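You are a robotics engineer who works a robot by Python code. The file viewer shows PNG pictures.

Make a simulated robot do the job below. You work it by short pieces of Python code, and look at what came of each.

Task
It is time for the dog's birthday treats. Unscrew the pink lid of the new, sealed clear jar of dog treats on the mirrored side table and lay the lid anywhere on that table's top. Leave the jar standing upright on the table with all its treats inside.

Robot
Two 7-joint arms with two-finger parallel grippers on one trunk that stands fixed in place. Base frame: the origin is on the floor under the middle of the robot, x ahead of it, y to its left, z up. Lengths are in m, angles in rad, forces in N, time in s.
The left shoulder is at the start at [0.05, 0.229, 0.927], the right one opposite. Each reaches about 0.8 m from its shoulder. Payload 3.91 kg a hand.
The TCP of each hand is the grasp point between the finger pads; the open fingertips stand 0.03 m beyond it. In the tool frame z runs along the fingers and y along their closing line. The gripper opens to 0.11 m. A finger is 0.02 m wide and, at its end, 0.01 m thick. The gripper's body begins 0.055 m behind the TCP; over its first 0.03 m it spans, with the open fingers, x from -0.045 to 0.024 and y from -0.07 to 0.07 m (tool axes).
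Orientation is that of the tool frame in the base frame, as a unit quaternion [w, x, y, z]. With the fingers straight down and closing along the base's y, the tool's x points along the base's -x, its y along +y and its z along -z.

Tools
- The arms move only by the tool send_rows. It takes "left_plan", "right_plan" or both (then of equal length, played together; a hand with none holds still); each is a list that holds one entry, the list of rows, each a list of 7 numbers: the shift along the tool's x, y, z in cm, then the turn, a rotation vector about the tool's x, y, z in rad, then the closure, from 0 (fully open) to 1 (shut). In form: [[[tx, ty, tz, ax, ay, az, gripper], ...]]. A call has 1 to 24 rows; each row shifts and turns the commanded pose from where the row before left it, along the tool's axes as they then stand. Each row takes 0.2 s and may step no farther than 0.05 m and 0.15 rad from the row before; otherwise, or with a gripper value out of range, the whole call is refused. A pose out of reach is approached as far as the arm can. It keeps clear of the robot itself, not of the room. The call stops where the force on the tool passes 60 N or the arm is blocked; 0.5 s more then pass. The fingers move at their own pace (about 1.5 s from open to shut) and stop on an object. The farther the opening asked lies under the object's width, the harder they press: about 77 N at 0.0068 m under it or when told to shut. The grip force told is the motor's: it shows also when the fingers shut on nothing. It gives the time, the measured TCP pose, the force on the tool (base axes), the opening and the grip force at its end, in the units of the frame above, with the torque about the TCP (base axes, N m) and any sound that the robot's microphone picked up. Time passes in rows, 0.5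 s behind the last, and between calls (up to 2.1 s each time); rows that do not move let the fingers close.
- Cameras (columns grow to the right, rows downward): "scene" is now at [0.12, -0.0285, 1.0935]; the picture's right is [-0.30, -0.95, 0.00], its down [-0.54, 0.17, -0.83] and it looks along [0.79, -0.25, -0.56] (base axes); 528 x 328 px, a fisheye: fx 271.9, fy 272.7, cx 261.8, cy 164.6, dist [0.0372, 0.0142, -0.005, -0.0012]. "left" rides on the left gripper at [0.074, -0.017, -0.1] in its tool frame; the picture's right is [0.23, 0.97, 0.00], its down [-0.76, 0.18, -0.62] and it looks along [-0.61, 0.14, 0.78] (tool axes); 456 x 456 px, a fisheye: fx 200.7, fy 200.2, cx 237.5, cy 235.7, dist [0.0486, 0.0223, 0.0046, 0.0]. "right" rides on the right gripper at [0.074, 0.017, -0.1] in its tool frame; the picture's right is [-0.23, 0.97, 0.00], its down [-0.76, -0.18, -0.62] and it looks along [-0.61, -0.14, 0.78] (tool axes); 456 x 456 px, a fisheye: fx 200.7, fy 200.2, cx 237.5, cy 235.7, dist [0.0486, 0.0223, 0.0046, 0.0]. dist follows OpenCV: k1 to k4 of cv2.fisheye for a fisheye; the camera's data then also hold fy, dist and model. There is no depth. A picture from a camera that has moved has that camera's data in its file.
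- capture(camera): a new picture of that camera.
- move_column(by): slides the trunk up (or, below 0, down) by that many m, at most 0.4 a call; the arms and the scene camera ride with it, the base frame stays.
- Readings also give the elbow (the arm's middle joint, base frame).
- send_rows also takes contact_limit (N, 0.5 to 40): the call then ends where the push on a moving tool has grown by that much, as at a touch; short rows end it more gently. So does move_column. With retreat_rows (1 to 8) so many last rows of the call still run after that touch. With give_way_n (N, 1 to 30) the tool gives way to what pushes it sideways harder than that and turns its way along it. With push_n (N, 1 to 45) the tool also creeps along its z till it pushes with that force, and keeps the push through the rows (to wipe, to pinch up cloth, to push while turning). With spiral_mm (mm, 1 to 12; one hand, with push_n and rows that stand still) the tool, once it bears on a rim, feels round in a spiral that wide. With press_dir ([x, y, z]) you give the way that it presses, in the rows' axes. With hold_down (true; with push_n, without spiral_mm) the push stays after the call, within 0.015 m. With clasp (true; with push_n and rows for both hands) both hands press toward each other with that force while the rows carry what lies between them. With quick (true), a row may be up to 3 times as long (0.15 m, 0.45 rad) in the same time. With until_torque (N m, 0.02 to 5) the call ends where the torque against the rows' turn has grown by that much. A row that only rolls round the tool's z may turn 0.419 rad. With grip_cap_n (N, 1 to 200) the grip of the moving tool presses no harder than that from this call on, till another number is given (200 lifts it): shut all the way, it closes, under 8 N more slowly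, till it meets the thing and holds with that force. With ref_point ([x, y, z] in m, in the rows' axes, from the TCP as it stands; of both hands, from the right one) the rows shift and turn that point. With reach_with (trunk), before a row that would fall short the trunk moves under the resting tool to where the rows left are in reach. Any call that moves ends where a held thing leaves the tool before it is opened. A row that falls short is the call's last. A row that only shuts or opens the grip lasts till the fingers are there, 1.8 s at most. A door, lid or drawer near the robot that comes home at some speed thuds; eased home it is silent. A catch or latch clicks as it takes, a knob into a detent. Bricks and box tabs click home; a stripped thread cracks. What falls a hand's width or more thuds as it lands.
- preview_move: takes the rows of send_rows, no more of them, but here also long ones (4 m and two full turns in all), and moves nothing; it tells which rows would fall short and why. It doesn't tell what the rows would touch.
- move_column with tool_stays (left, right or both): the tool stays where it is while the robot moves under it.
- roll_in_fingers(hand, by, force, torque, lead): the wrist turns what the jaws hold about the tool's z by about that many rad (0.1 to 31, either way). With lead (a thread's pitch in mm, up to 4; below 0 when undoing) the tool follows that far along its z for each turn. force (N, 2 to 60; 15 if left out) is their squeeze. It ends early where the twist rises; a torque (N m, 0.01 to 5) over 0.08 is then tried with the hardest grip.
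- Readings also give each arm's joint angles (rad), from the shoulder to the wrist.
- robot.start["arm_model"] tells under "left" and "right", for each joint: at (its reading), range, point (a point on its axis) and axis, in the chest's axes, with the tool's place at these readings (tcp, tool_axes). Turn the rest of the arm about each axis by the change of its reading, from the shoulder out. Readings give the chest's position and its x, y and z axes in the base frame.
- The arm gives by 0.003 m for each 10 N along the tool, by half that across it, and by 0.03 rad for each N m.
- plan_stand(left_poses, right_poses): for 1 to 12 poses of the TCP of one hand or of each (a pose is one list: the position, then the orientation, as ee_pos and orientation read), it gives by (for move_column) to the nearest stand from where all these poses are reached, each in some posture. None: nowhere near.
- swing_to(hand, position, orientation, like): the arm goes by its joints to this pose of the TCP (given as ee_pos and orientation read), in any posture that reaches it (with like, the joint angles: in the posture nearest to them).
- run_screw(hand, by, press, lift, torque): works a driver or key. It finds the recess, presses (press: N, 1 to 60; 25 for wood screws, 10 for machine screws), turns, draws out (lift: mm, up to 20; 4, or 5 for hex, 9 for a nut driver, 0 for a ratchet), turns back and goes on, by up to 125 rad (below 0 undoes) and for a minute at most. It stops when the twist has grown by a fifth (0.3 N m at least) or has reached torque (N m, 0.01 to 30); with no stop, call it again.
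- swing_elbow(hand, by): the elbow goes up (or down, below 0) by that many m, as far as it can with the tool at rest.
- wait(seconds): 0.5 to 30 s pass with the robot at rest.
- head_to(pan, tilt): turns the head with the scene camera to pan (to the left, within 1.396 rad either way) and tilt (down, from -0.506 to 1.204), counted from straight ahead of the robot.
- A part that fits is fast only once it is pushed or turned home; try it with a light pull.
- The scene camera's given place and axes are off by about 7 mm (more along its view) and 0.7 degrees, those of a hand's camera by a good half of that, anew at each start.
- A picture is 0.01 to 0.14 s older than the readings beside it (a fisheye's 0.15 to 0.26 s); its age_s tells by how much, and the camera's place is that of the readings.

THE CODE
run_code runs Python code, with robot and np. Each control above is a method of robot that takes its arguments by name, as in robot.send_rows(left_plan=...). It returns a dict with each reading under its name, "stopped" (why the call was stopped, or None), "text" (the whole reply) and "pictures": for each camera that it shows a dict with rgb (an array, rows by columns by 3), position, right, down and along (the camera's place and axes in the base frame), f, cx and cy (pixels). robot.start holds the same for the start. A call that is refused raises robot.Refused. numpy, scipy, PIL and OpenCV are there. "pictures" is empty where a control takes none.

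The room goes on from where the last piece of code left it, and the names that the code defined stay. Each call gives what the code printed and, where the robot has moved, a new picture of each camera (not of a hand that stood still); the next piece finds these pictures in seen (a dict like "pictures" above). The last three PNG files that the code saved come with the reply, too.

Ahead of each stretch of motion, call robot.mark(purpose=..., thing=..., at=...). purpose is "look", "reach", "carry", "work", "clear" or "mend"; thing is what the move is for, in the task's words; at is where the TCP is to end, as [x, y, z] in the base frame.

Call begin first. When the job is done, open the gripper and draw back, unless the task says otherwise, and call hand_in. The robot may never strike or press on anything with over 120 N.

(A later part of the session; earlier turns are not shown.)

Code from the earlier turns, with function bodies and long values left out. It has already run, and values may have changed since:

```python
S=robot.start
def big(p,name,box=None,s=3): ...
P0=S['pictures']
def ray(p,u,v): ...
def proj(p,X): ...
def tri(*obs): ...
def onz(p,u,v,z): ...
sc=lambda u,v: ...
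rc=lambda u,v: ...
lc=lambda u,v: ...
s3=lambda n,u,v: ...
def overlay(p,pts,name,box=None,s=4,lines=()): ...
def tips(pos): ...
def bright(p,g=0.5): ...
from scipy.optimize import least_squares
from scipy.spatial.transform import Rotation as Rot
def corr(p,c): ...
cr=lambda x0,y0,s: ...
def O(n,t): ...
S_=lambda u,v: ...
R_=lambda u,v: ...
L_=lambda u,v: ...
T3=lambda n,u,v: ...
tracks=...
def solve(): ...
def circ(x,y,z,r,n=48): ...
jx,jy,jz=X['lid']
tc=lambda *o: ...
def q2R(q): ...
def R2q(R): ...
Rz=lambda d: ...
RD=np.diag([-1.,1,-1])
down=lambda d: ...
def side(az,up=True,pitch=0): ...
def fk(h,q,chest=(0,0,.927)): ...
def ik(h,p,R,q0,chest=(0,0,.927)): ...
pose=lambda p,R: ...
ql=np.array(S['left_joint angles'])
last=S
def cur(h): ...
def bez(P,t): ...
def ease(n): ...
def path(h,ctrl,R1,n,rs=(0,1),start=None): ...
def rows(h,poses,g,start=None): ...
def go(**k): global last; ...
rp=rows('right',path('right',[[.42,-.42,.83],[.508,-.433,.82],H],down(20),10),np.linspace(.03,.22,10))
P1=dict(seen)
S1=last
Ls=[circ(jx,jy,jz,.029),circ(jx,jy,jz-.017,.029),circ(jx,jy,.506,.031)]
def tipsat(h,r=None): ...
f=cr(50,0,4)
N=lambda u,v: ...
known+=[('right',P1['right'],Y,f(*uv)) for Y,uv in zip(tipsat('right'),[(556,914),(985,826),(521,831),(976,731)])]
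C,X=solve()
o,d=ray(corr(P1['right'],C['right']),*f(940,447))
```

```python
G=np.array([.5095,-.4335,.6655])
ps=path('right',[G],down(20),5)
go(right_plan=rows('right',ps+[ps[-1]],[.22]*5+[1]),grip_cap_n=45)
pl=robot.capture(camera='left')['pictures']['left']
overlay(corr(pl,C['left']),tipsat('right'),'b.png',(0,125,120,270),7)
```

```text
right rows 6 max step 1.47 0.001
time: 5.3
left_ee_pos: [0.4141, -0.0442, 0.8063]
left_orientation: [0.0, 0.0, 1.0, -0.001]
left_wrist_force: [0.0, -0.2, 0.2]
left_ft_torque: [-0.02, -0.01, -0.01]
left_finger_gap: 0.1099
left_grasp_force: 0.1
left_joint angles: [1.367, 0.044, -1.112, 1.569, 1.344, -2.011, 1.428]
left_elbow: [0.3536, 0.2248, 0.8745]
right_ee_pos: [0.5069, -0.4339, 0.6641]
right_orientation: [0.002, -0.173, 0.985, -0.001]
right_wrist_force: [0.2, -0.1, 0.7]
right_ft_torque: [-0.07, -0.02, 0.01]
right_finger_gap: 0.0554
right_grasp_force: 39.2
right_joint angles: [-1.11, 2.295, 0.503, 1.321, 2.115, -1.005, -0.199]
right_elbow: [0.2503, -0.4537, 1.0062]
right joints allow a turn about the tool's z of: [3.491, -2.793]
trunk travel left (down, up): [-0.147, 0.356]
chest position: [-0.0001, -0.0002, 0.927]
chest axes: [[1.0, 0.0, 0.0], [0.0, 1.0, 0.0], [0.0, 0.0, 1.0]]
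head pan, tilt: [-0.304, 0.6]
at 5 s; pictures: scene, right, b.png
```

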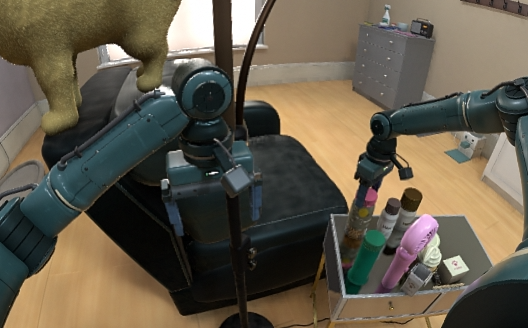

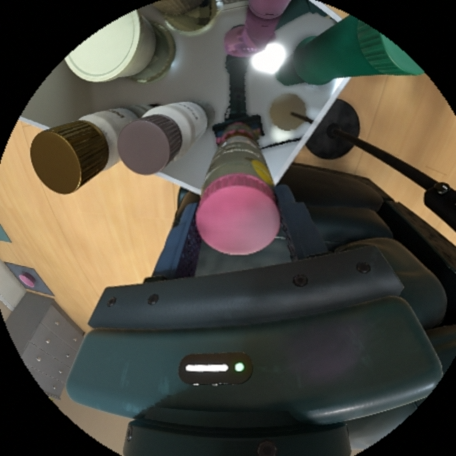

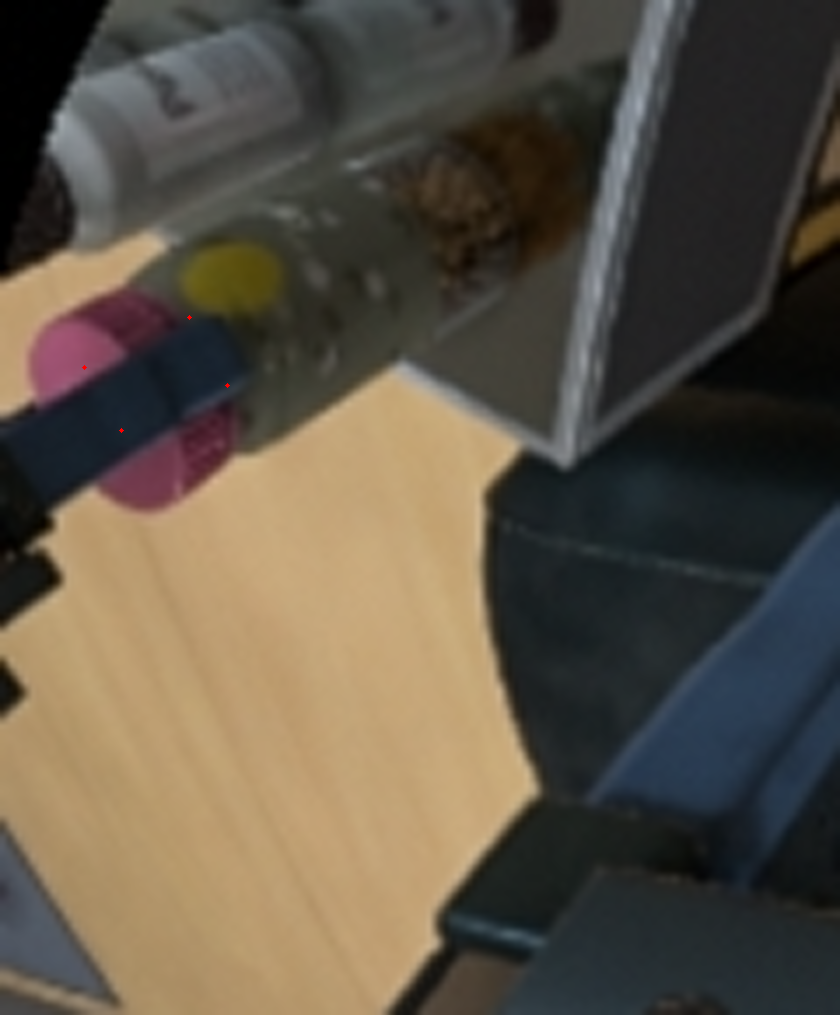

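```python
P2=dict(seen);S2=last
def apply(p,R,rws):
    for r in rws[0]:
        p=p+R@np.array(r[:3])/100;R=R@Rot.from_rotvec(r[3:6]).as_matrix()
    return p,R
pr=corr(P2['right'],C['right'])
jx,jy,jz=X['lid']
overlay(pr,tipsat('right'),'a.png',(170,130,310,270),8,[circ(jx,jy,jz,.0285),circ(jx,jy,jz-.017,.0285)])
cmd={'right':(np.array([.5071,-.4337,.6652]),down(20)),'left':(np.array([.4141,-.0442,.8063]),RD)}
M=np.array([.32,-.18]);MZ=.745
rpath=path('right',[[.507,-.434,.76],[.50,-.30,.745],[.42,-.235,MZ],[M[0],M[1],MZ]],down(-45),22,rs=(.25,1),start=cmd['right'])
print('clear of green',min(np.hypot(*(p[:2]-X['green'][:2])) for p,R in rpath)-.031-.025)
AZ=-75;LZ=MZ-.0664+.0-.0;
bottom=MZ-(.6641-.506);print('bottom',bottom)
LZ=bottom+.07
RL=side(AZ,True)
Lpre=np.r_[M,LZ]-RL[:,2]*.095
lpath=path('left',[[.34,-.03,.80],[.30,-.03,.70],Lpre],RL,22,rs=(.12,1),start=cmd['left'])
rp=rows('right',rpath,1,cmd['right']);lp=rows('left',lpath,0,cmd['left'])
print(robot.preview_move(left_plan=lp,right_plan=rp)['text'])
q=ql.copy()
hp=np.array([[x,y,z] for x in(-.045,.03) for y in(-.07,0,.07) for z in(-.055,-.11)]+[[0,.065,.03],[0,-.065,.03],[.1,-.02,-.11]])
for (p,R),(p2,_) in zip(lpath,rpath):
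    q,e=ik('left',p,R,q);pts=fk('left',q)[2];W=p+hp@R.T
    print(p.round(3),q.round(2),round(e,3),pts[3].round(2),pts[5].round(2),'lamp',np.hypot(W[:,0]-.478,W[:,1]+.094).min().round(3),p2.round(3))
```

```text
clear of green 0.048197409475656684
bottom 0.5869
right rows 22 max step 2.1 0.069
left rows 22 max step 1.24 0.116
every row is in reach
[ 0.409 -0.043  0.806] [ 1.37  0.05 -1.12  1.59  1.36 -2.01  1.45] 0.0 [0.36 0.23 0.87] [ 0.41 -0.04  1.  ] lamp 0.031 [ 0.507 -0.433  0.675]
[ 0.402 -0.042  0.804] [ 1.36  0.06 -1.12  1.62  1.37 -2.01  1.47] 0.0 [0.36 0.23 0.87] [ 0.4  -0.04  0.99] lamp 0.036 [ 0.507 -0.431  0.686]
[ 0.394 -0.041  0.802] [ 1.34  0.07 -1.11  1.66  1.38 -2.    1.52] 0.0 [0.35 0.23 0.86] [ 0.4  -0.04  0.99] lamp 0.037 [ 0.506 -0.426  0.698]
[ 0.386 -0.039  0.799] [ 1.29  0.1  -1.06  1.7   1.41 -1.97  1.6 ] 0.0 [0.35 0.24 0.85] [ 0.4  -0.02  0.99] lamp 0.032 [ 0.505 -0.417  0.711]
[ 0.377 -0.038  0.795] [ 1.23  0.13 -1.02  1.74  1.43 -1.93  1.67] 0.0 [0.35 0.25 0.83] [ 0.4  -0.    0.98] lamp 0.035 [ 0.503 -0.404  0.721]
[ 0.368 -0.037  0.789] [ 1.17  0.17 -0.99  1.79  1.45 -1.88  1.74] 0.0 [0.34 0.26 0.82] [0.4  0.01 0.97] lamp 0.043 [ 0.499 -0.389  0.729]
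[ 0.36  -0.037  0.782] [ 1.1   0.2  -0.95  1.85  1.45 -1.83  1.81] 0.0 [0.33 0.28 0.8 ] [0.39 0.03 0.96] lamp 0.05 [ 0.494 -0.372  0.735]
[ 0.351 -0.036  0.774] [ 1.03  0.24 -0.92  1.9   1.45 -1.77  1.87] 0.0 [0.32 0.29 0.78] [0.39 0.04 0.94] lamp 0.058 [ 0.488 -0.353  0.739]
[ 0.343 -0.037  0.765] [ 0.95  0.27 -0.89  1.95  1.44 -1.7   1.92] 0.0 [0.3  0.3  0.76] [0.38 0.06 0.92] lamp 0.067 [ 0.48  -0.335  0.742]
[ 0.335 -0.038  0.755] [ 0.87  0.3  -0.86  1.99  1.43 -1.63  1.96] 0.0 [0.29 0.31 0.74] [0.38 0.07 0.91] lamp 0.076 [ 0.47  -0.317  0.744]
[ 0.329 -0.039  0.745] [ 0.78  0.33 -0.84  2.03  1.41 -1.55  1.99] 0.0 [0.27 0.32 0.72] [0.37 0.08 0.88] lamp 0.085 [ 0.459 -0.299  0.745]
[ 0.322 -0.041  0.735] [ 0.69  0.36 -0.82  2.06  1.39 -1.47  2.02] 0.0 [0.25 0.32 0.71] [0.36 0.09 0.86] lamp 0.094 [ 0.447 -0.282  0.745]
[ 0.317 -0.044  0.724] [ 0.59  0.38 -0.79  2.09  1.36 -1.38  2.03] 0.0 [0.23 0.33 0.69] [0.35 0.1  0.84] lamp 0.102 [ 0.434 -0.266  0.745]
[ 0.312 -0.048  0.714] [ 0.5   0.39 -0.77  2.11  1.34 -1.29  2.04] 0.0 [0.2  0.33 0.68] [0.34 0.11 0.82] lamp 0.109 [ 0.42  -0.251  0.745]
[ 0.308 -0.052  0.703] [ 0.4   0.4  -0.76  2.12  1.32 -1.2   2.04] 0.0 [0.18 0.34 0.66] [0.33 0.11 0.79] lamp 0.116 [ 0.405 -0.238  0.745]
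[ 0.304 -0.057  0.694] [ 0.31  0.4  -0.74  2.12  1.31 -1.11  2.04] 0.0 [0.15 0.34 0.65] [0.32 0.12 0.77] lamp 0.117 [ 0.391 -0.225  0.745]
[ 0.301 -0.062  0.685] [ 0.22  0.39 -0.72  2.11  1.3  -1.02  2.03] 0.0 [0.13 0.33 0.65] [0.31 0.12 0.75] lamp 0.117 [ 0.376 -0.215  0.745]
[ 0.299 -0.068  0.677] [ 0.14  0.37 -0.71  2.1   1.3  -0.93  2.02] 0.0 [0.1  0.33 0.64] [0.3  0.12 0.73] lamp 0.116 [ 0.363 -0.205  0.745]
[ 0.298 -0.073  0.671] [ 0.06  0.34 -0.7   2.08  1.31 -0.85  2.  ] 0.0 [0.08 0.32 0.63] [0.29 0.11 0.71] lamp 0.115 [ 0.35  -0.197  0.745]
[ 0.297 -0.079  0.665] [-0.02  0.31 -0.69  2.06  1.33 -0.76  1.97] 0.0 [0.06 0.31 0.63] [0.27 0.11 0.69] lamp 0.114 [ 0.338 -0.19   0.745]
[ 0.296 -0.084  0.66 ] [-0.08  0.28 -0.68  2.04  1.36 -0.68  1.93] 0.0 [0.04 0.3  0.63] [0.26 0.1  0.67] lamp 0.113 [ 0.328 -0.185  0.745]
[ 0.295 -0.088  0.657] [-0.15  0.24 -0.67  2.02  1.41 -0.61  1.88] 0.0 [0.02 0.29 0.62] [0.25 0.1  0.66] lamp 0.112 [ 0.32  -0.18   0.745]
at 5 s; pictures: scene, a.png
```

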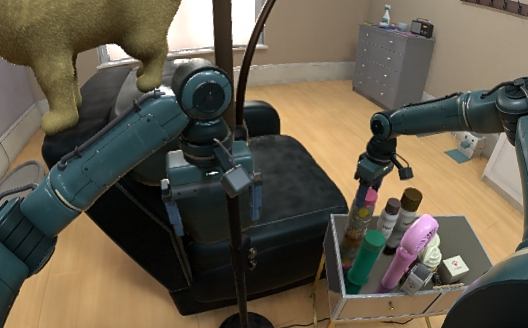

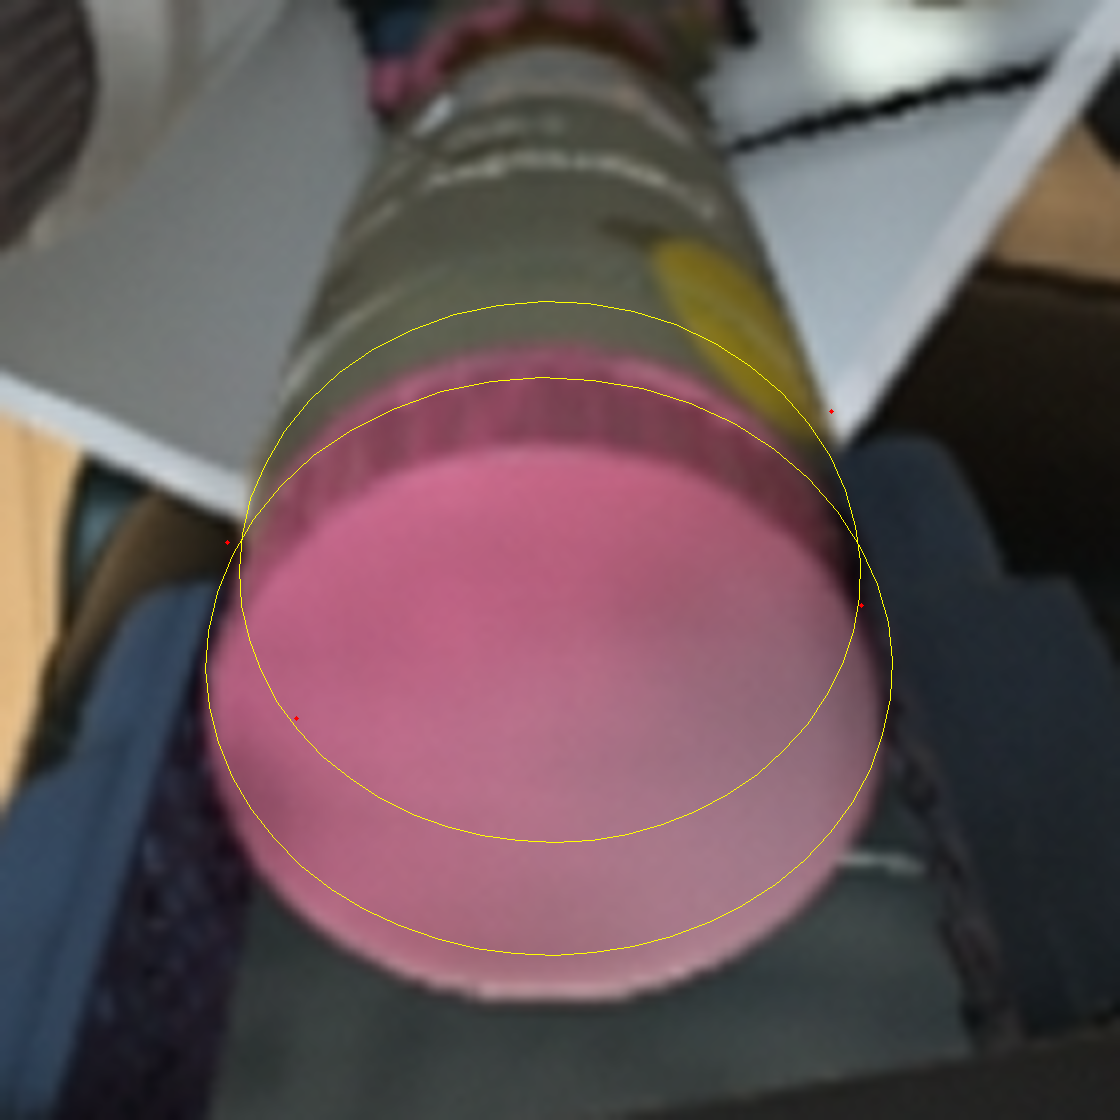

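```python
for r,P in((S,P0),(S1,P1),(S2,P2)):
    p=np.array(r['right_ee_pos']);R=q2R(r['right_orientation']);c=P['right']
    print((R.T@(c['position']-p)).round(4),(R.T@c['along']).round(4),(R.T@c['right']).round(4),c['age_s'])
pn=robot.capture(camera='right')['pictures']['right']
overlay(bright(corr(pn,C['right']),.6),tipsat('right'),'a.png',(140,130,340,290),7)
overlay(bright(corr(P2['scene'],C['scene']),.7),tipsat('right'),'b.png',(330,160,410,240),12,[circ(jx,jy,jz,.0285)])
overlay(bright(corr(pl,C['left']),.6),tipsat('right'),'c.png',(0,150,60,210),16,[circ(jx,jy,jz,.0285)])
```

```text
[ 0.0744  0.0174 -0.1004] [-0.6069 -0.1413  0.7822] [-2.262e-01  9.740e-01  5.000e-04] 0.209
[ 0.0753  0.0179 -0.0997] [-0.6059 -0.141   0.7829] [-2.271e-01  9.738e-01 -4.000e-04] 0.199
[ 0.0713  0.0168 -0.1009] [-0.6052 -0.1446  0.7829] [-0.2289  0.9734  0.0028] 0.2
at 5 s; pictures: a.png, b.png, c.png
```

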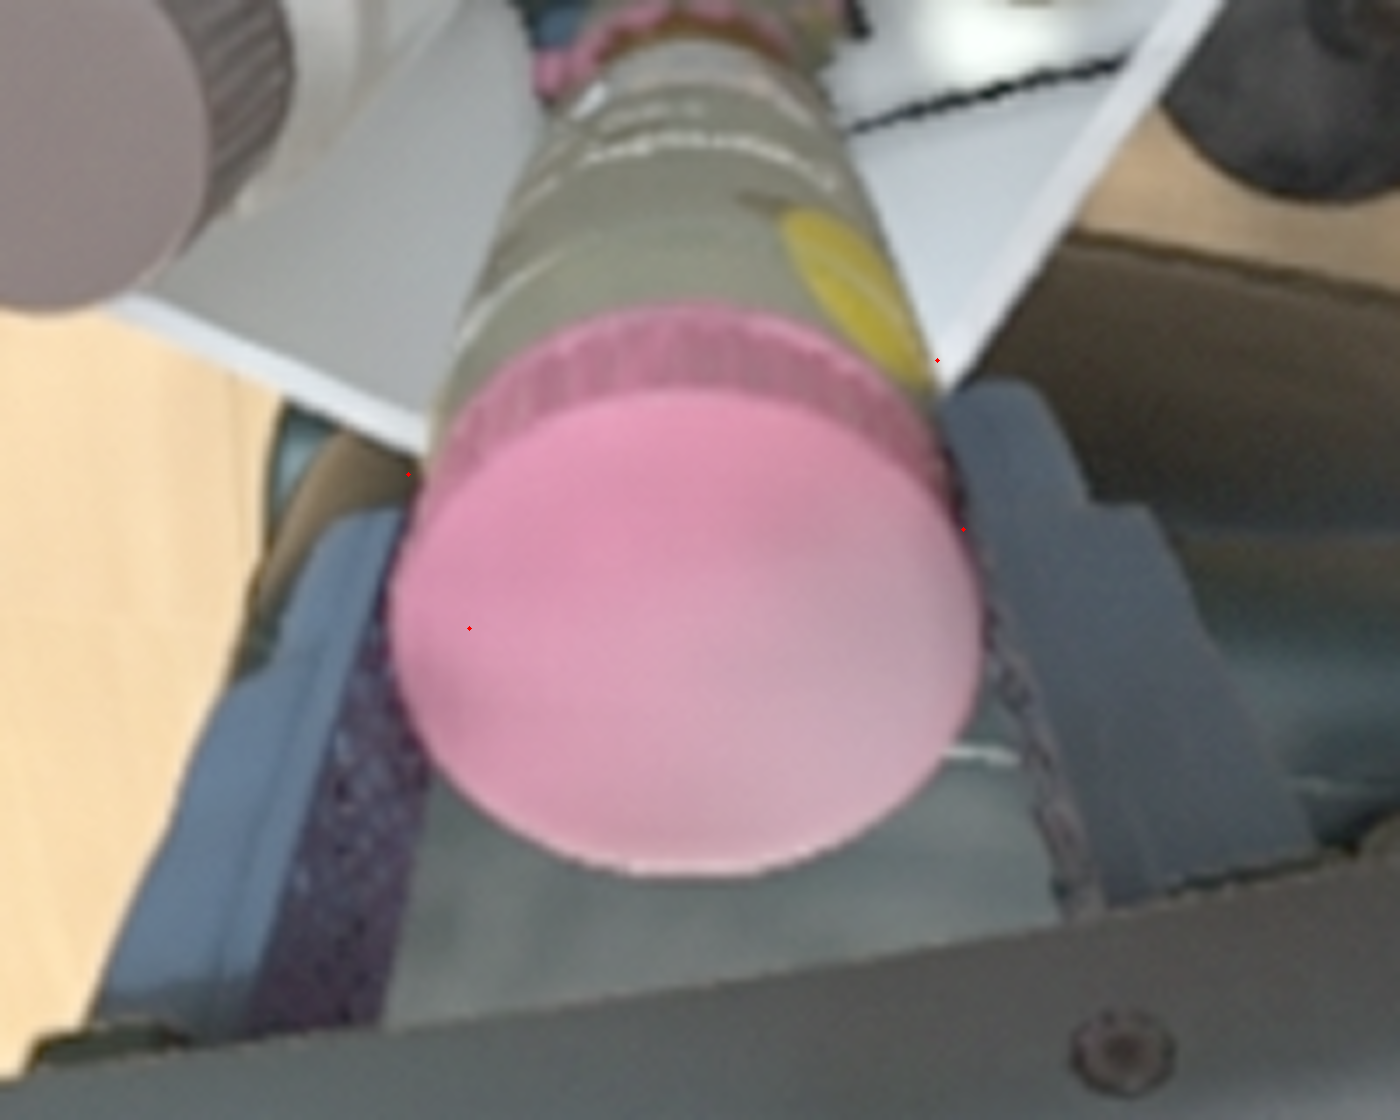

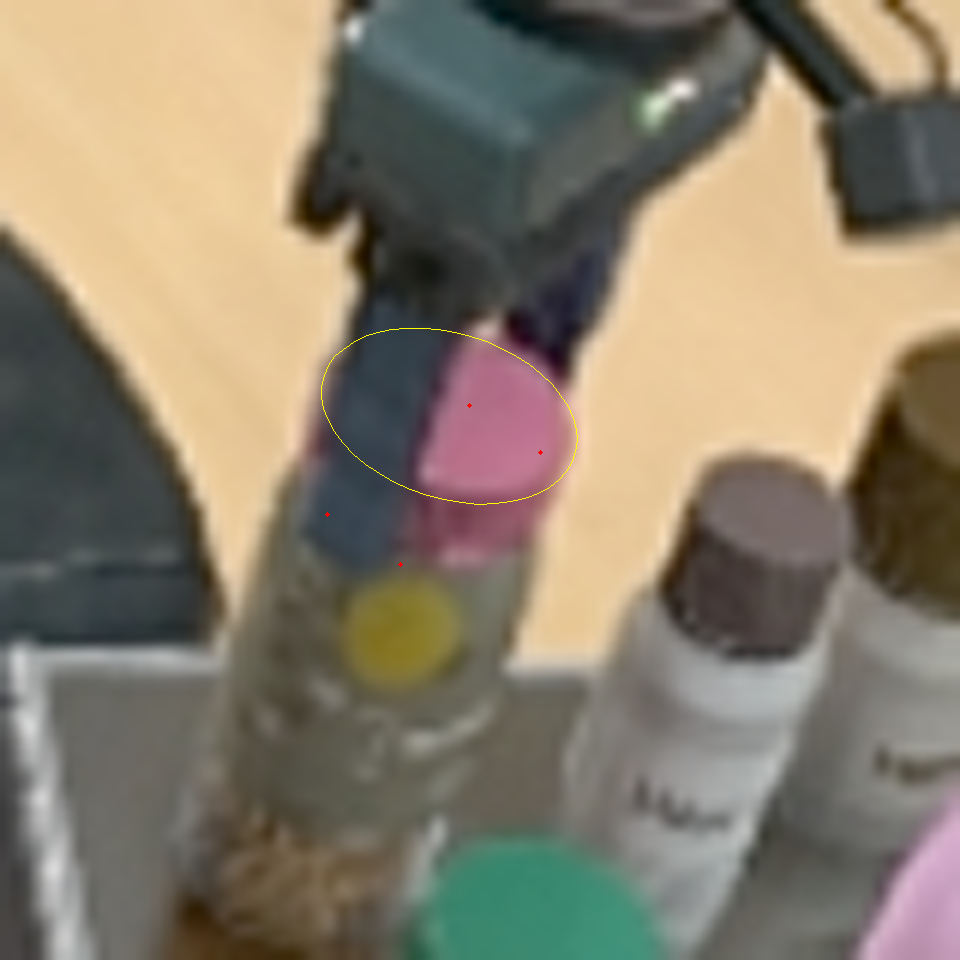

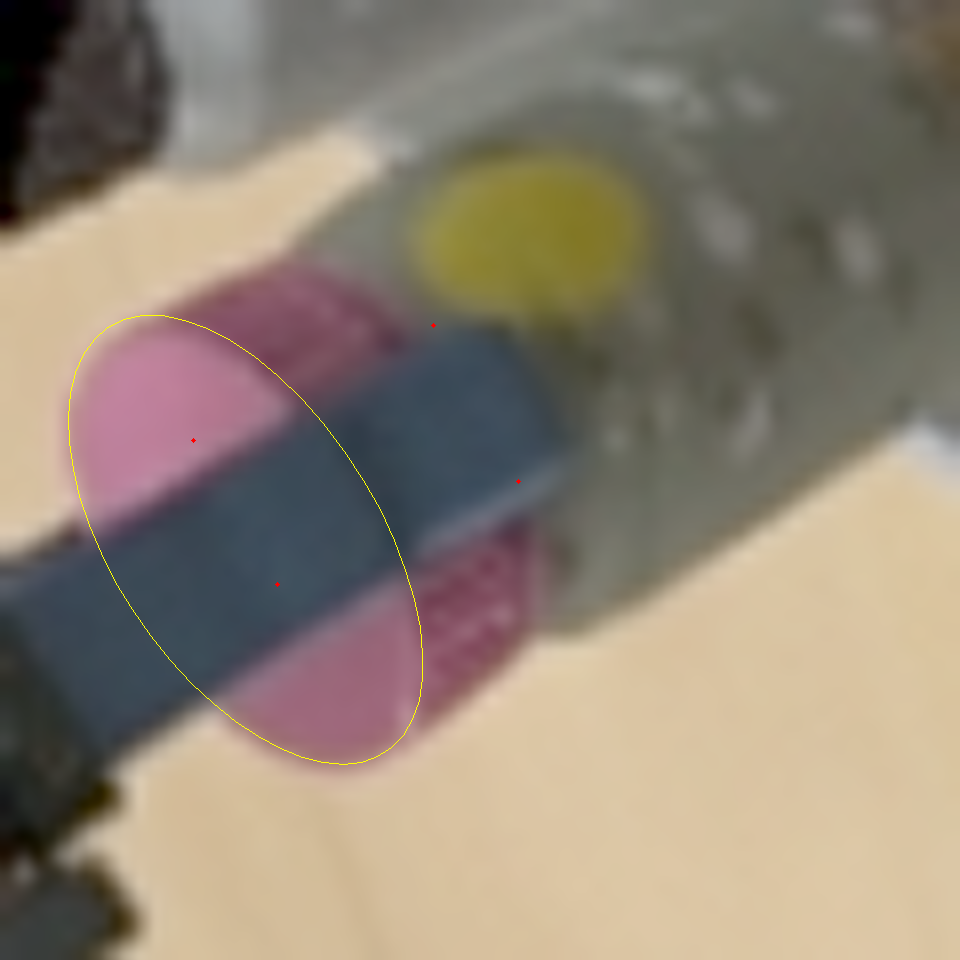

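```python
def toolcam(h,p):
    s=1 if h=='right' else -1
    q=dict(p);q['position']=np.array([.0744,.0174,-.1004]) if s==1 else np.array([.074,-.0166,-.0997])
    q['right']=np.array([-.2262*s,.974,0]);q['down']=np.array([-.762,-.1769*s,-.6231]);q['along']=np.array([-.6069,-.141*s,.7822])
    return corr(q,C[h])
def fitcirc(pc,uv,r,x0,axis=2):
    ds=[ray(pc,*u) for u in uv];o_=[i for i in range(3) if i!=axis]
    def res(x):
        return [np.linalg.norm((o+d*(x[axis]-o[axis])/d[axis]-x)[o_])-r for o,d in ds]
    s=least_squares(res,x0);return s.x.round(4),np.round(s.fun*1000,2)
f=cr(140,130,7)
uv=[f(*u) for u in[(690,389),(560,416),(450,490),(392,600),(430,750),(530,836),(700,876),(850,836),(945,750),(983,630),(930,500),(820,415)]]
tcam=toolcam('right',pn)
for r in(.0275,.028,.0285): print(r,fitcirc(tcam,uv,r,[0,0,.01]))
g=last['right_finger_gap']/2
overlay(bright(tcam,.6),[[dx,s*g,.03] for dx in(-.01,.01) for s in(-1,1)],'a.png',(140,130,340,290),5,[circ(-.002,0,.011,.028),circ(-.002,0,.029,.028)])
```

```text
0.0275 (array([-0.0018, -0.0001,  0.0076]), array([ 0.1 , -0.18, -0.07,  0.3 , -0.07, -0.23,  0.12,  0.08, -0.06,
        0.11, -0.23,  0.12]))
0.028 (array([-0.0031, -0.0004,  0.0096]), array([ 0.11, -0.18, -0.07,  0.31, -0.07, -0.23,  0.12,  0.08, -0.06,
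        0.11, -0.24,  0.12]))
0.0285 (array([-0.0044, -0.0008,  0.0115]), array([ 0.11, -0.18, -0.07,  0.31, -0.07, -0.24,  0.12,  0.08, -0.06,
        0.11, -0.24,  0.12]))
at 5 s; pictures: a.png
```

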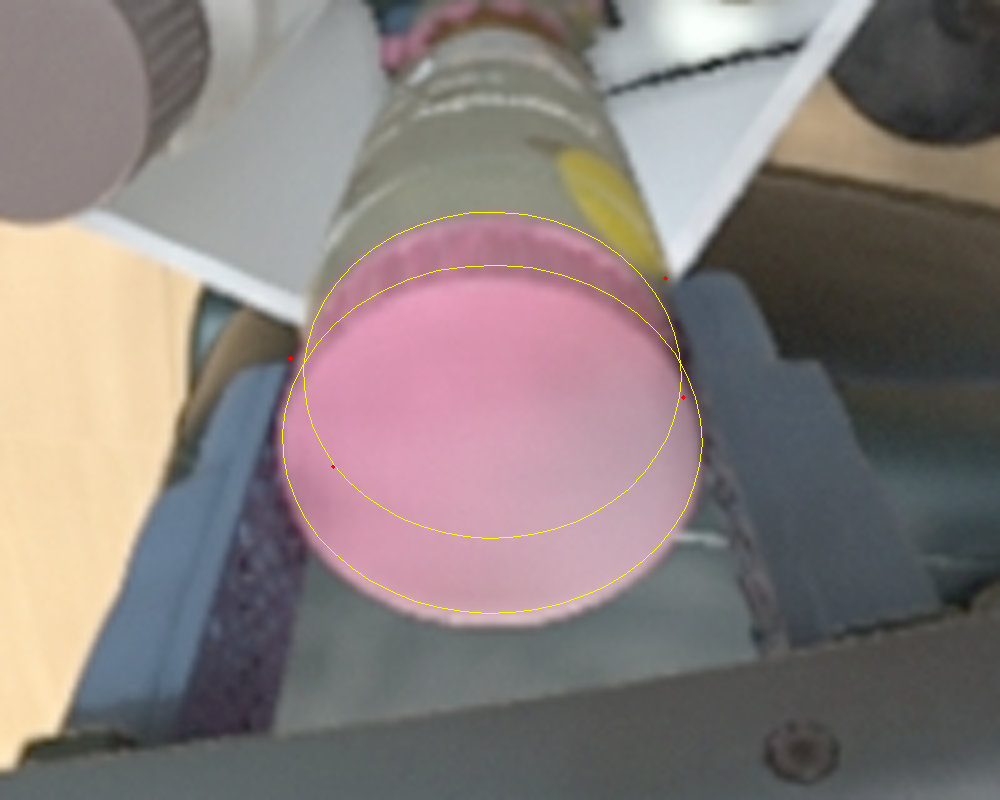

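```python
lpath=path('left',[[.28,-.03,.81],[.28,-.04,.70],Lpre],RL,22,rs=(.18,1),start=cmd['left'])
lp=rows('left',lpath,0,cmd['left'])
print([np.hypot(*((p+hp@R.T)[:,:2]-[.478,-.094]).T).min().round(3) for p,R in lpath])
t=robot.preview_move(left_plan=lp,right_plan=rp)['text'];print(t)
if t.startswith('every row'):
    robot.mark(purpose="carry",thing="jar of dog treats",at=[M[0],M[1],MZ])
    go(left_plan=lp,right_plan=rp)
    cmd['left']=lpath[-1];cmd['right']=rpath[-1]
```

```text
left rows 22 max step 1.38 0.125
[np.float64(0.032), np.float64(0.038), np.float64(0.045), np.float64(0.054), np.float64(0.05), np.float64(0.052), np.float64(0.059), np.float64(0.07), np.float64(0.08), np.float64(0.089), np.float64(0.098), np.float64(0.106), np.float64(0.114), np.float64(0.12), np.float64(0.125), np.float64(0.13), np.float64(0.131), np.float64(0.127), np.float64(0.122), np.float64(0.118), np.float64(0.115), np.float64(0.112)]
every row is in reach
time: 10.2
left_ee_pos: [0.2961, -0.0877, 0.6569]
left_orientation: [0.43, 0.561, -0.431, 0.561]
left_wrist_force: [-0.1, 0.2, 0.4]
left_ft_torque: [-0.02, 0.03, -0.01]
left_finger_gap: 0.1099
left_grasp_force: 0.0
left_joint angles: [0.122, 0.475, -0.998, 2.014, 1.56, -0.262, 1.95]
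left_elbow: [0.091, 0.3566, 0.6469]
right_ee_pos: [0.3197, -0.1795, 0.7446]
right_orientation: [-0.001, 0.381, 0.924, -0.001]
right_wrist_force: [0.1, -0.6, -1.6]
right_ft_torque: [0.03, -0.01, 0.01]
right_finger_gap: 0.0554
right_grasp_force: 39.0
right_joint angles: [-0.794, 2.412, 0.742, 2.344, 1.84, -1.03, 2.082]
right_elbow: [0.2338, -0.4242, 1.0828]
left joints allow a turn about the tool's z of: [2.618, -2.094]
right joints allow a turn about the tool's z of: [0.873, -5.061]
trunk travel left (down, up): [-0.147, 0.356]
chest position: [0.0, -0.0002, 0.9272]
chest axes: [[1.0, 0.0, -0.0002], [0.0, 1.0, 0.0001], [0.0002, -0.0001, 1.0]]
head pan, tilt: [-0.304, 0.6]
at 10 s; pictures: scene, right, left
```

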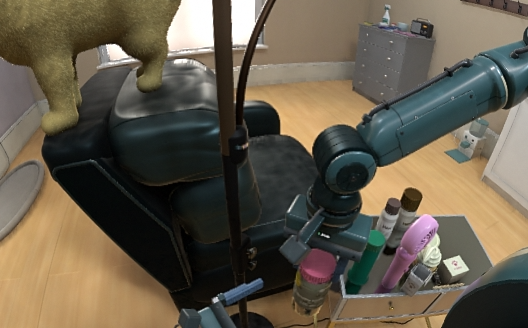

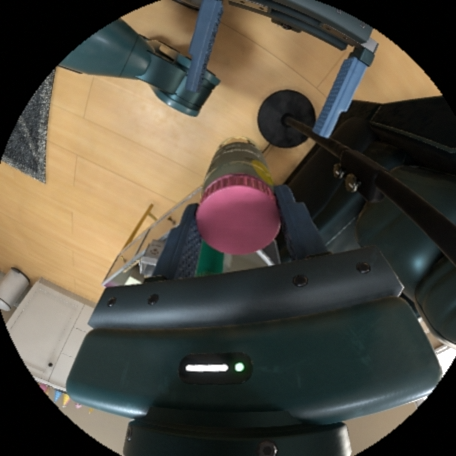

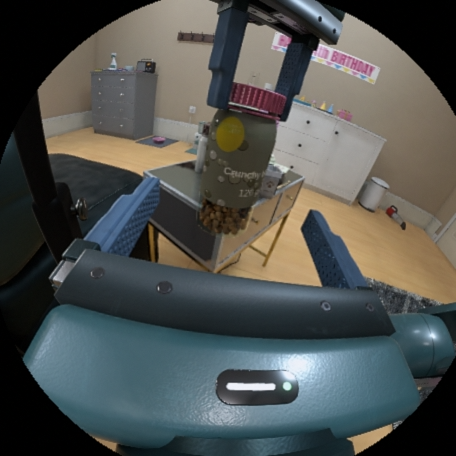

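```python
P3=dict(seen);S3=last
pR,RR=cur('right');ax=pR+RR@[-.0028,0,.0095];print(ax)
pc=corr(P3['left'],C['left'])
overlay(bright(pc,.7),tipsat('right'),'a.png',(160,50,330,250),6,[circ(ax[0],ax[1],ax[2],.028),circ(ax[0],ax[1],ax[2]-.017,.028),circ(ax[0],ax[1],.657,.031),circ(ax[0],ax[1],.5865,.031)])
overlay(bright(pc,.6),[],'b.png',(190,60,310,170),10)
```

```text
[ 0.32166141 -0.18148387  0.73509699]
at 10 s; pictures: a.png, b.png
```

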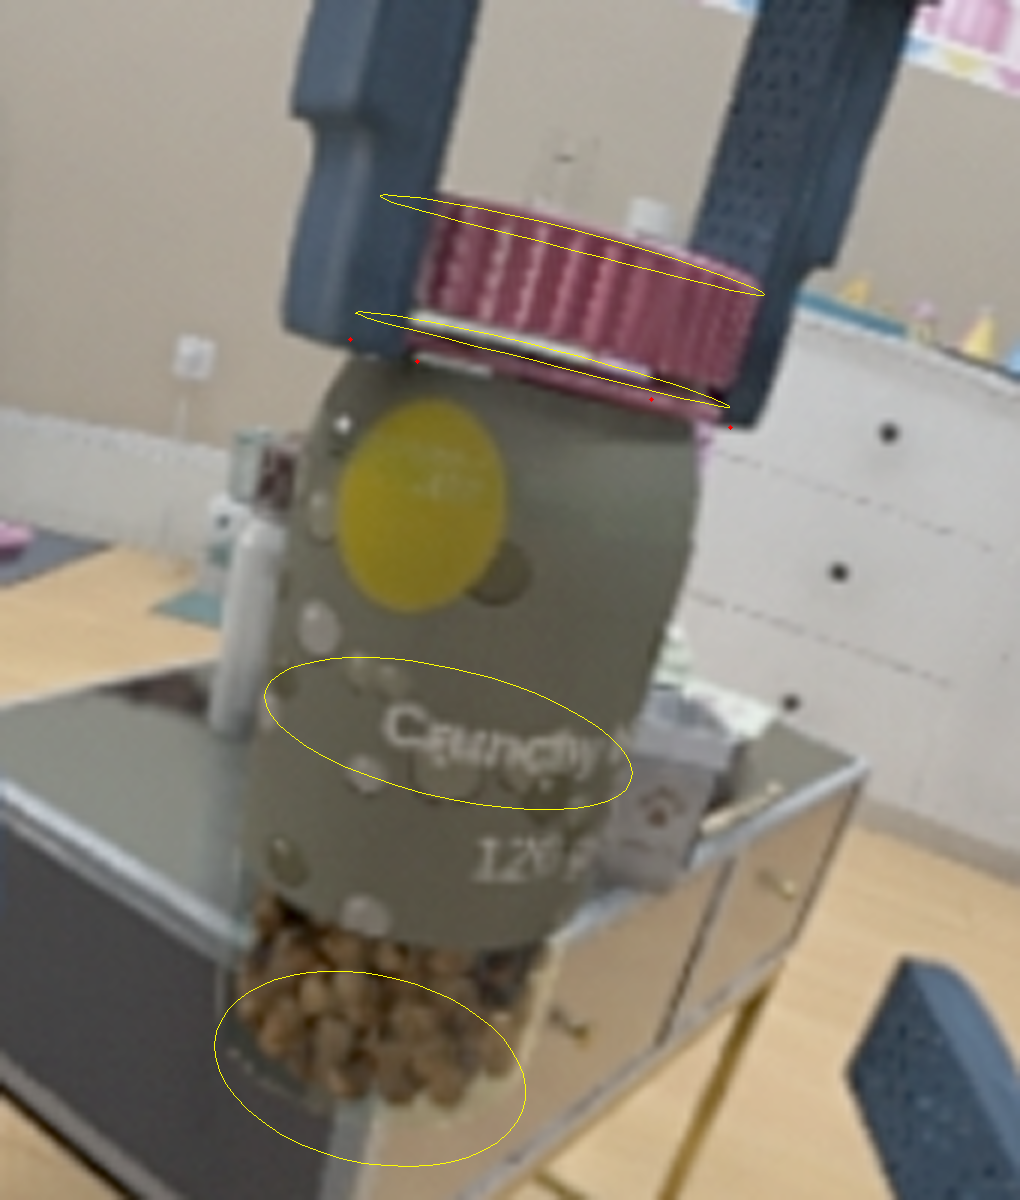

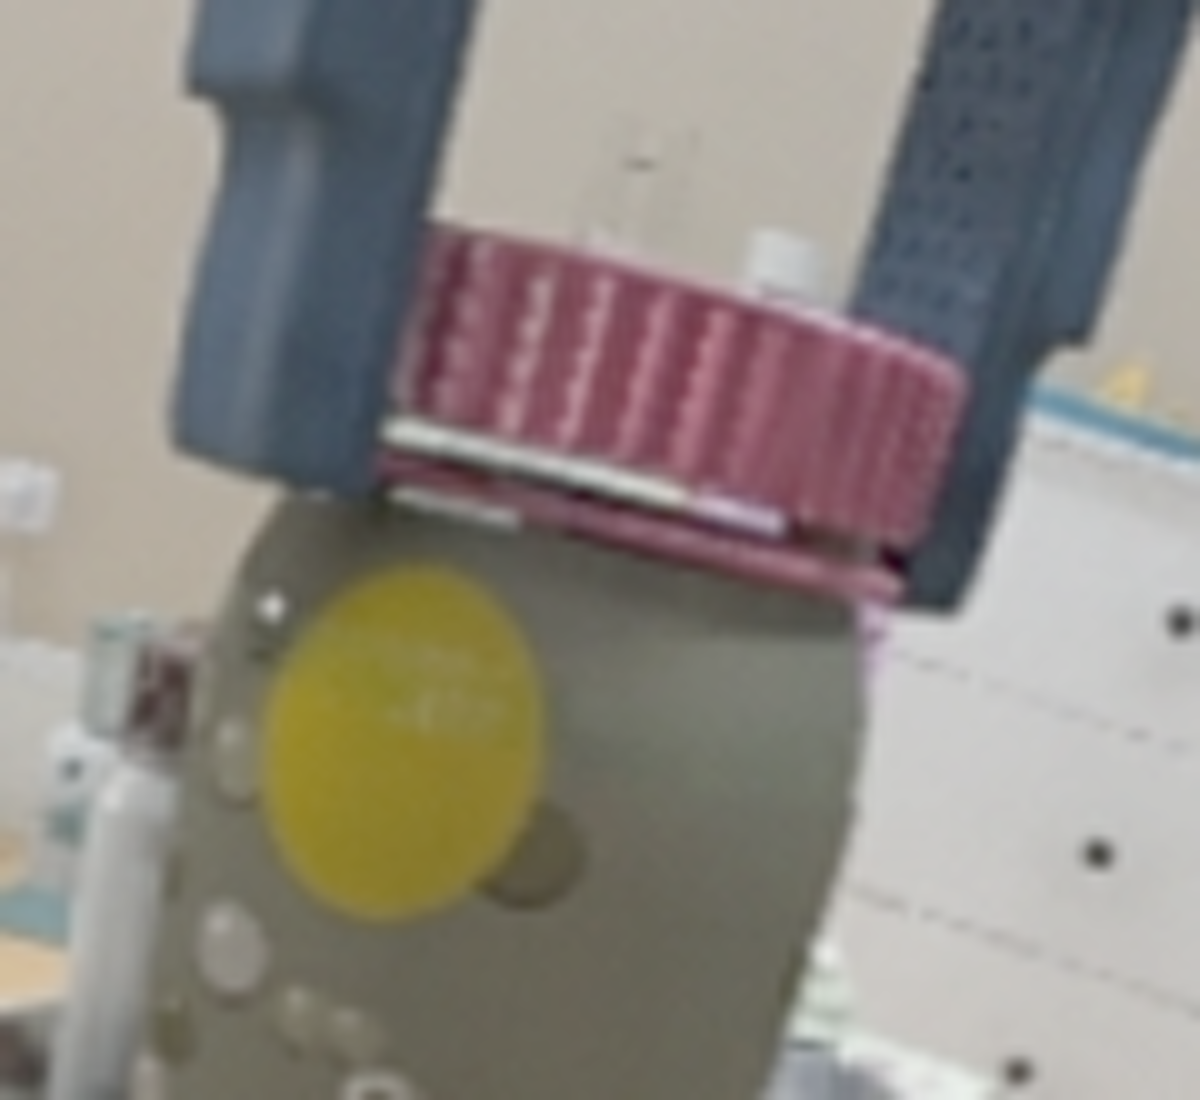

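```python
axc=cmd['right'][0]+cmd['right'][1]@[-.0028,0,0]
LG=np.array([axc[0],axc[1],LZ]);print(LG)
robot.mark(purpose="reach",thing="jar of dog treats",at=[float(v) for v in LG])
ps=path('left',[LG],RL,7,start=cmd['left'])
go(left_plan=rows('left',ps+[ps[-1]],list(np.linspace(.04,.24,7))+[1],cmd['left']),grip_cap_n=70)
cmd['left']=ps[-1]
overlay(bright(seen['left'],.7),[],'a.png',(120,20,380,300),4)
```

```text
[ 0.3219799 -0.1819799  0.6569   ]
left rows 8 max step 1.73 0.0
time: 13.3
left_ee_pos: [0.3206, -0.1805, 0.6558]
left_orientation: [0.431, 0.56, -0.432, 0.561]
left_wrist_force: [-0.4, 0.4, 0.8]
left_ft_torque: [-0.03, -0.04, -0.01]
left_finger_gap: 0.0605
left_grasp_force: 76.8
left_joint angles: [0.333, 0.229, -1.18, 1.773, 1.157, -0.155, 2.386]
left_elbow: [0.1566, 0.2795, 0.6403]
right_ee_pos: [0.319, -0.181, 0.7447]
right_orientation: [0.0, 0.38, 0.925, 0.001]
right_wrist_force: [1.1, 0.5, -0.3]
right_ft_torque: [-0.01, -0.07, 0.01]
right_finger_gap: 0.0554
right_grasp_force: 39.6
right_joint angles: [-0.794, 2.412, 0.74, 2.346, 1.834, -1.026, 2.082]
right_elbow: [0.2338, -0.4242, 1.0828]
left joints allow a turn about the tool's z of: [6.283, 0.0]
trunk travel left (down, up): [-0.147, 0.356]
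chest position: [-0.0001, -0.0002, 0.9272]
chest axes: [[1.0, 0.0, -0.0001], [0.0, 1.0, 0.0], [0.0001, 0.0, 1.0]]
head pan, tilt: [-0.304, 0.6]
at 13 s; pictures: scene, left, a.png
```

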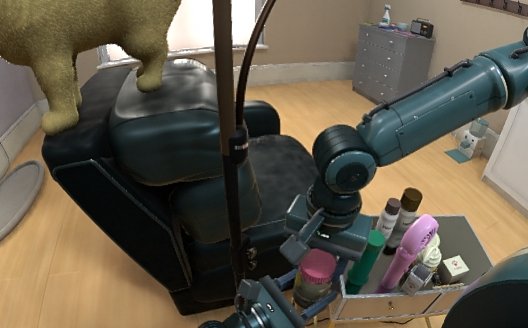

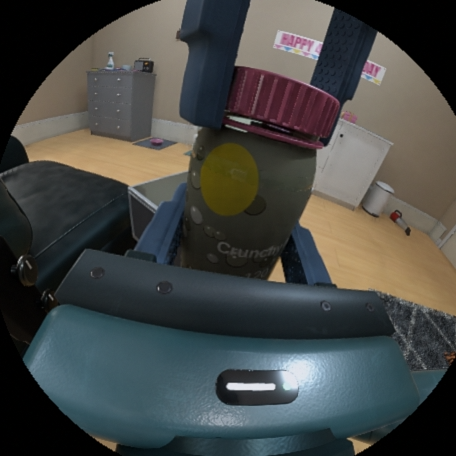

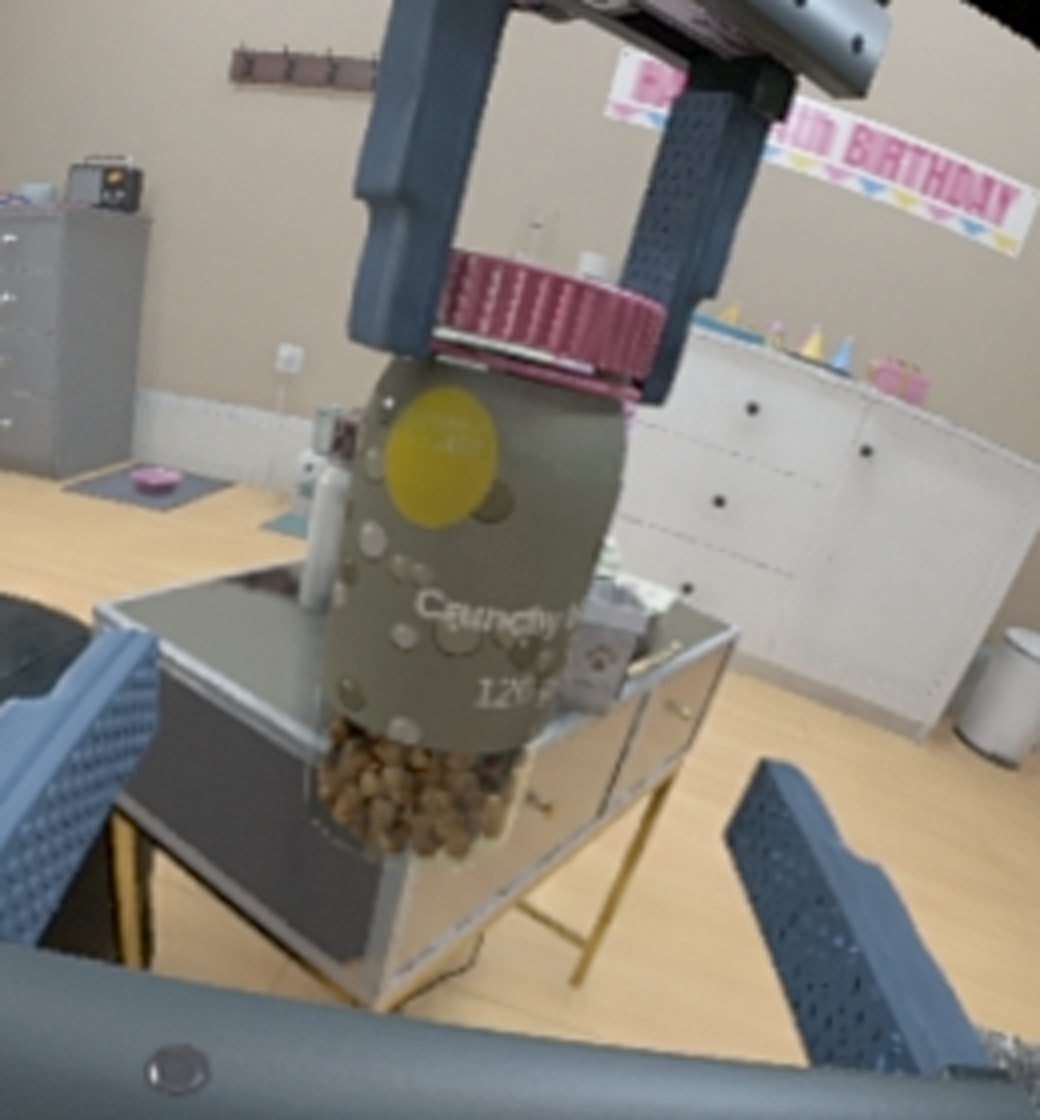

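```python
P4=dict(seen);S4=last
overlay(bright(seen['left'],.6),[],'a.png',(165,50,365,190),7)
tl=toolcam('left',seen['left'])
```

```text
at 13 s; pictures: a.png
```

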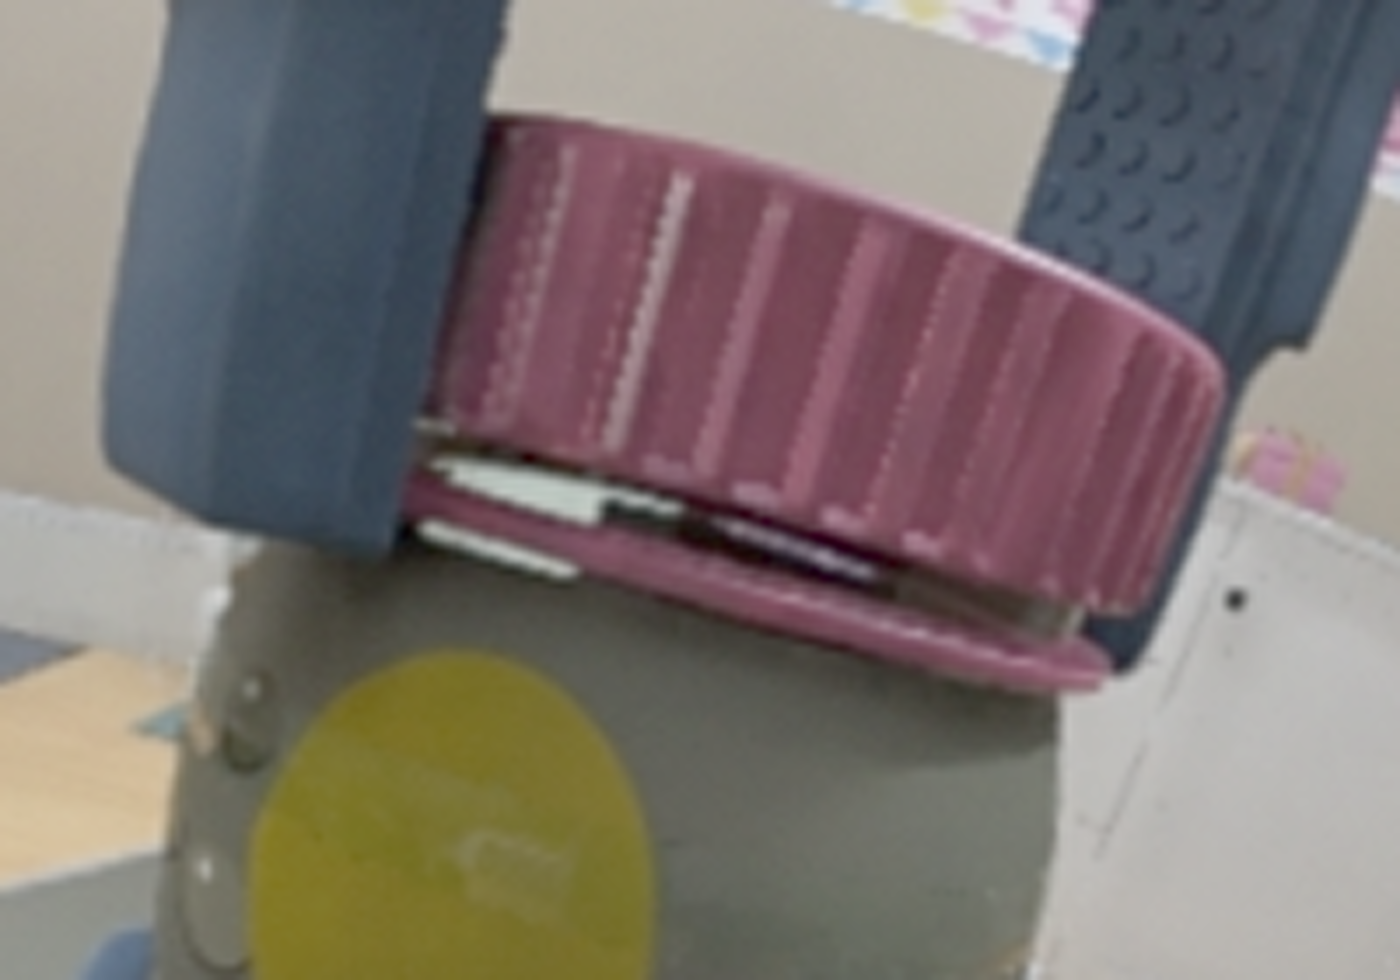

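```python
T=np.array([axc[0]-.0003,axc[1]+.0003,MZ+.0045])
robot.mark(purpose="work",thing="pink lid",at=[float(v) for v in T])
ps=path('right',[T],down(-85),5,start=cmd['right'])
go(right_plan=rows('right',[cmd['right']]+ps+[ps[-1]],[.39]*6+[1],cmd['right']),grip_cap_n=200)
cmd['right']=ps[-1]
pl=robot.capture(camera='left')['pictures']['left'];pn=robot.capture(camera='right')['pictures']['right']
overlay(bright(pl,.6),[],'a.png',(150,40,380,200),5)
overlay(bright(toolcam('right',pn),.7),[],'b.png',(140,130,340,290),5,[circ(0,0,.014,.028)])
```

```text
right rows 7 max step 0.13 0.14
time: 16.1
left_ee_pos: [0.3207, -0.1805, 0.6555]
left_orientation: [0.431, 0.56, -0.432, 0.56]
left_wrist_force: [0.5, 0.4, -0.1]
left_ft_torque: [0.01, 0.0, -0.03]
left_finger_gap: 0.0605
left_grasp_force: 76.6
left_joint angles: [0.332, 0.227, -1.176, 1.773, 1.154, -0.161, 2.388]
left_elbow: [0.1596, 0.282, 0.639]
right_ee_pos: [0.3213, -0.181, 0.7481]
right_orientation: [0.0, 0.674, 0.739, 0.0]
right_wrist_force: [-0.6, -0.5, 0.5]
right_ft_torque: [0.01, -0.04, 0.02]
right_finger_gap: 0.0552
right_grasp_force: 76.7
right_joint angles: [-0.775, 2.41, 0.735, 2.339, 1.859, -1.031, 2.763]
right_elbow: [0.227, -0.4275, 1.0878]
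right joints allow a turn about the tool's z of: [0.175, -5.76]
trunk travel left (down, up): [-0.147, 0.356]
chest position: [0.0, -0.0002, 0.9265]
chest axes: [[1.0, 0.0, -0.0001], [0.0, 1.0, 0.0001], [0.0001, -0.0001, 1.0]]
head pan, tilt: [-0.304, 0.6]
at 16 s; pictures: scene, right, left, a.png, b.png
```

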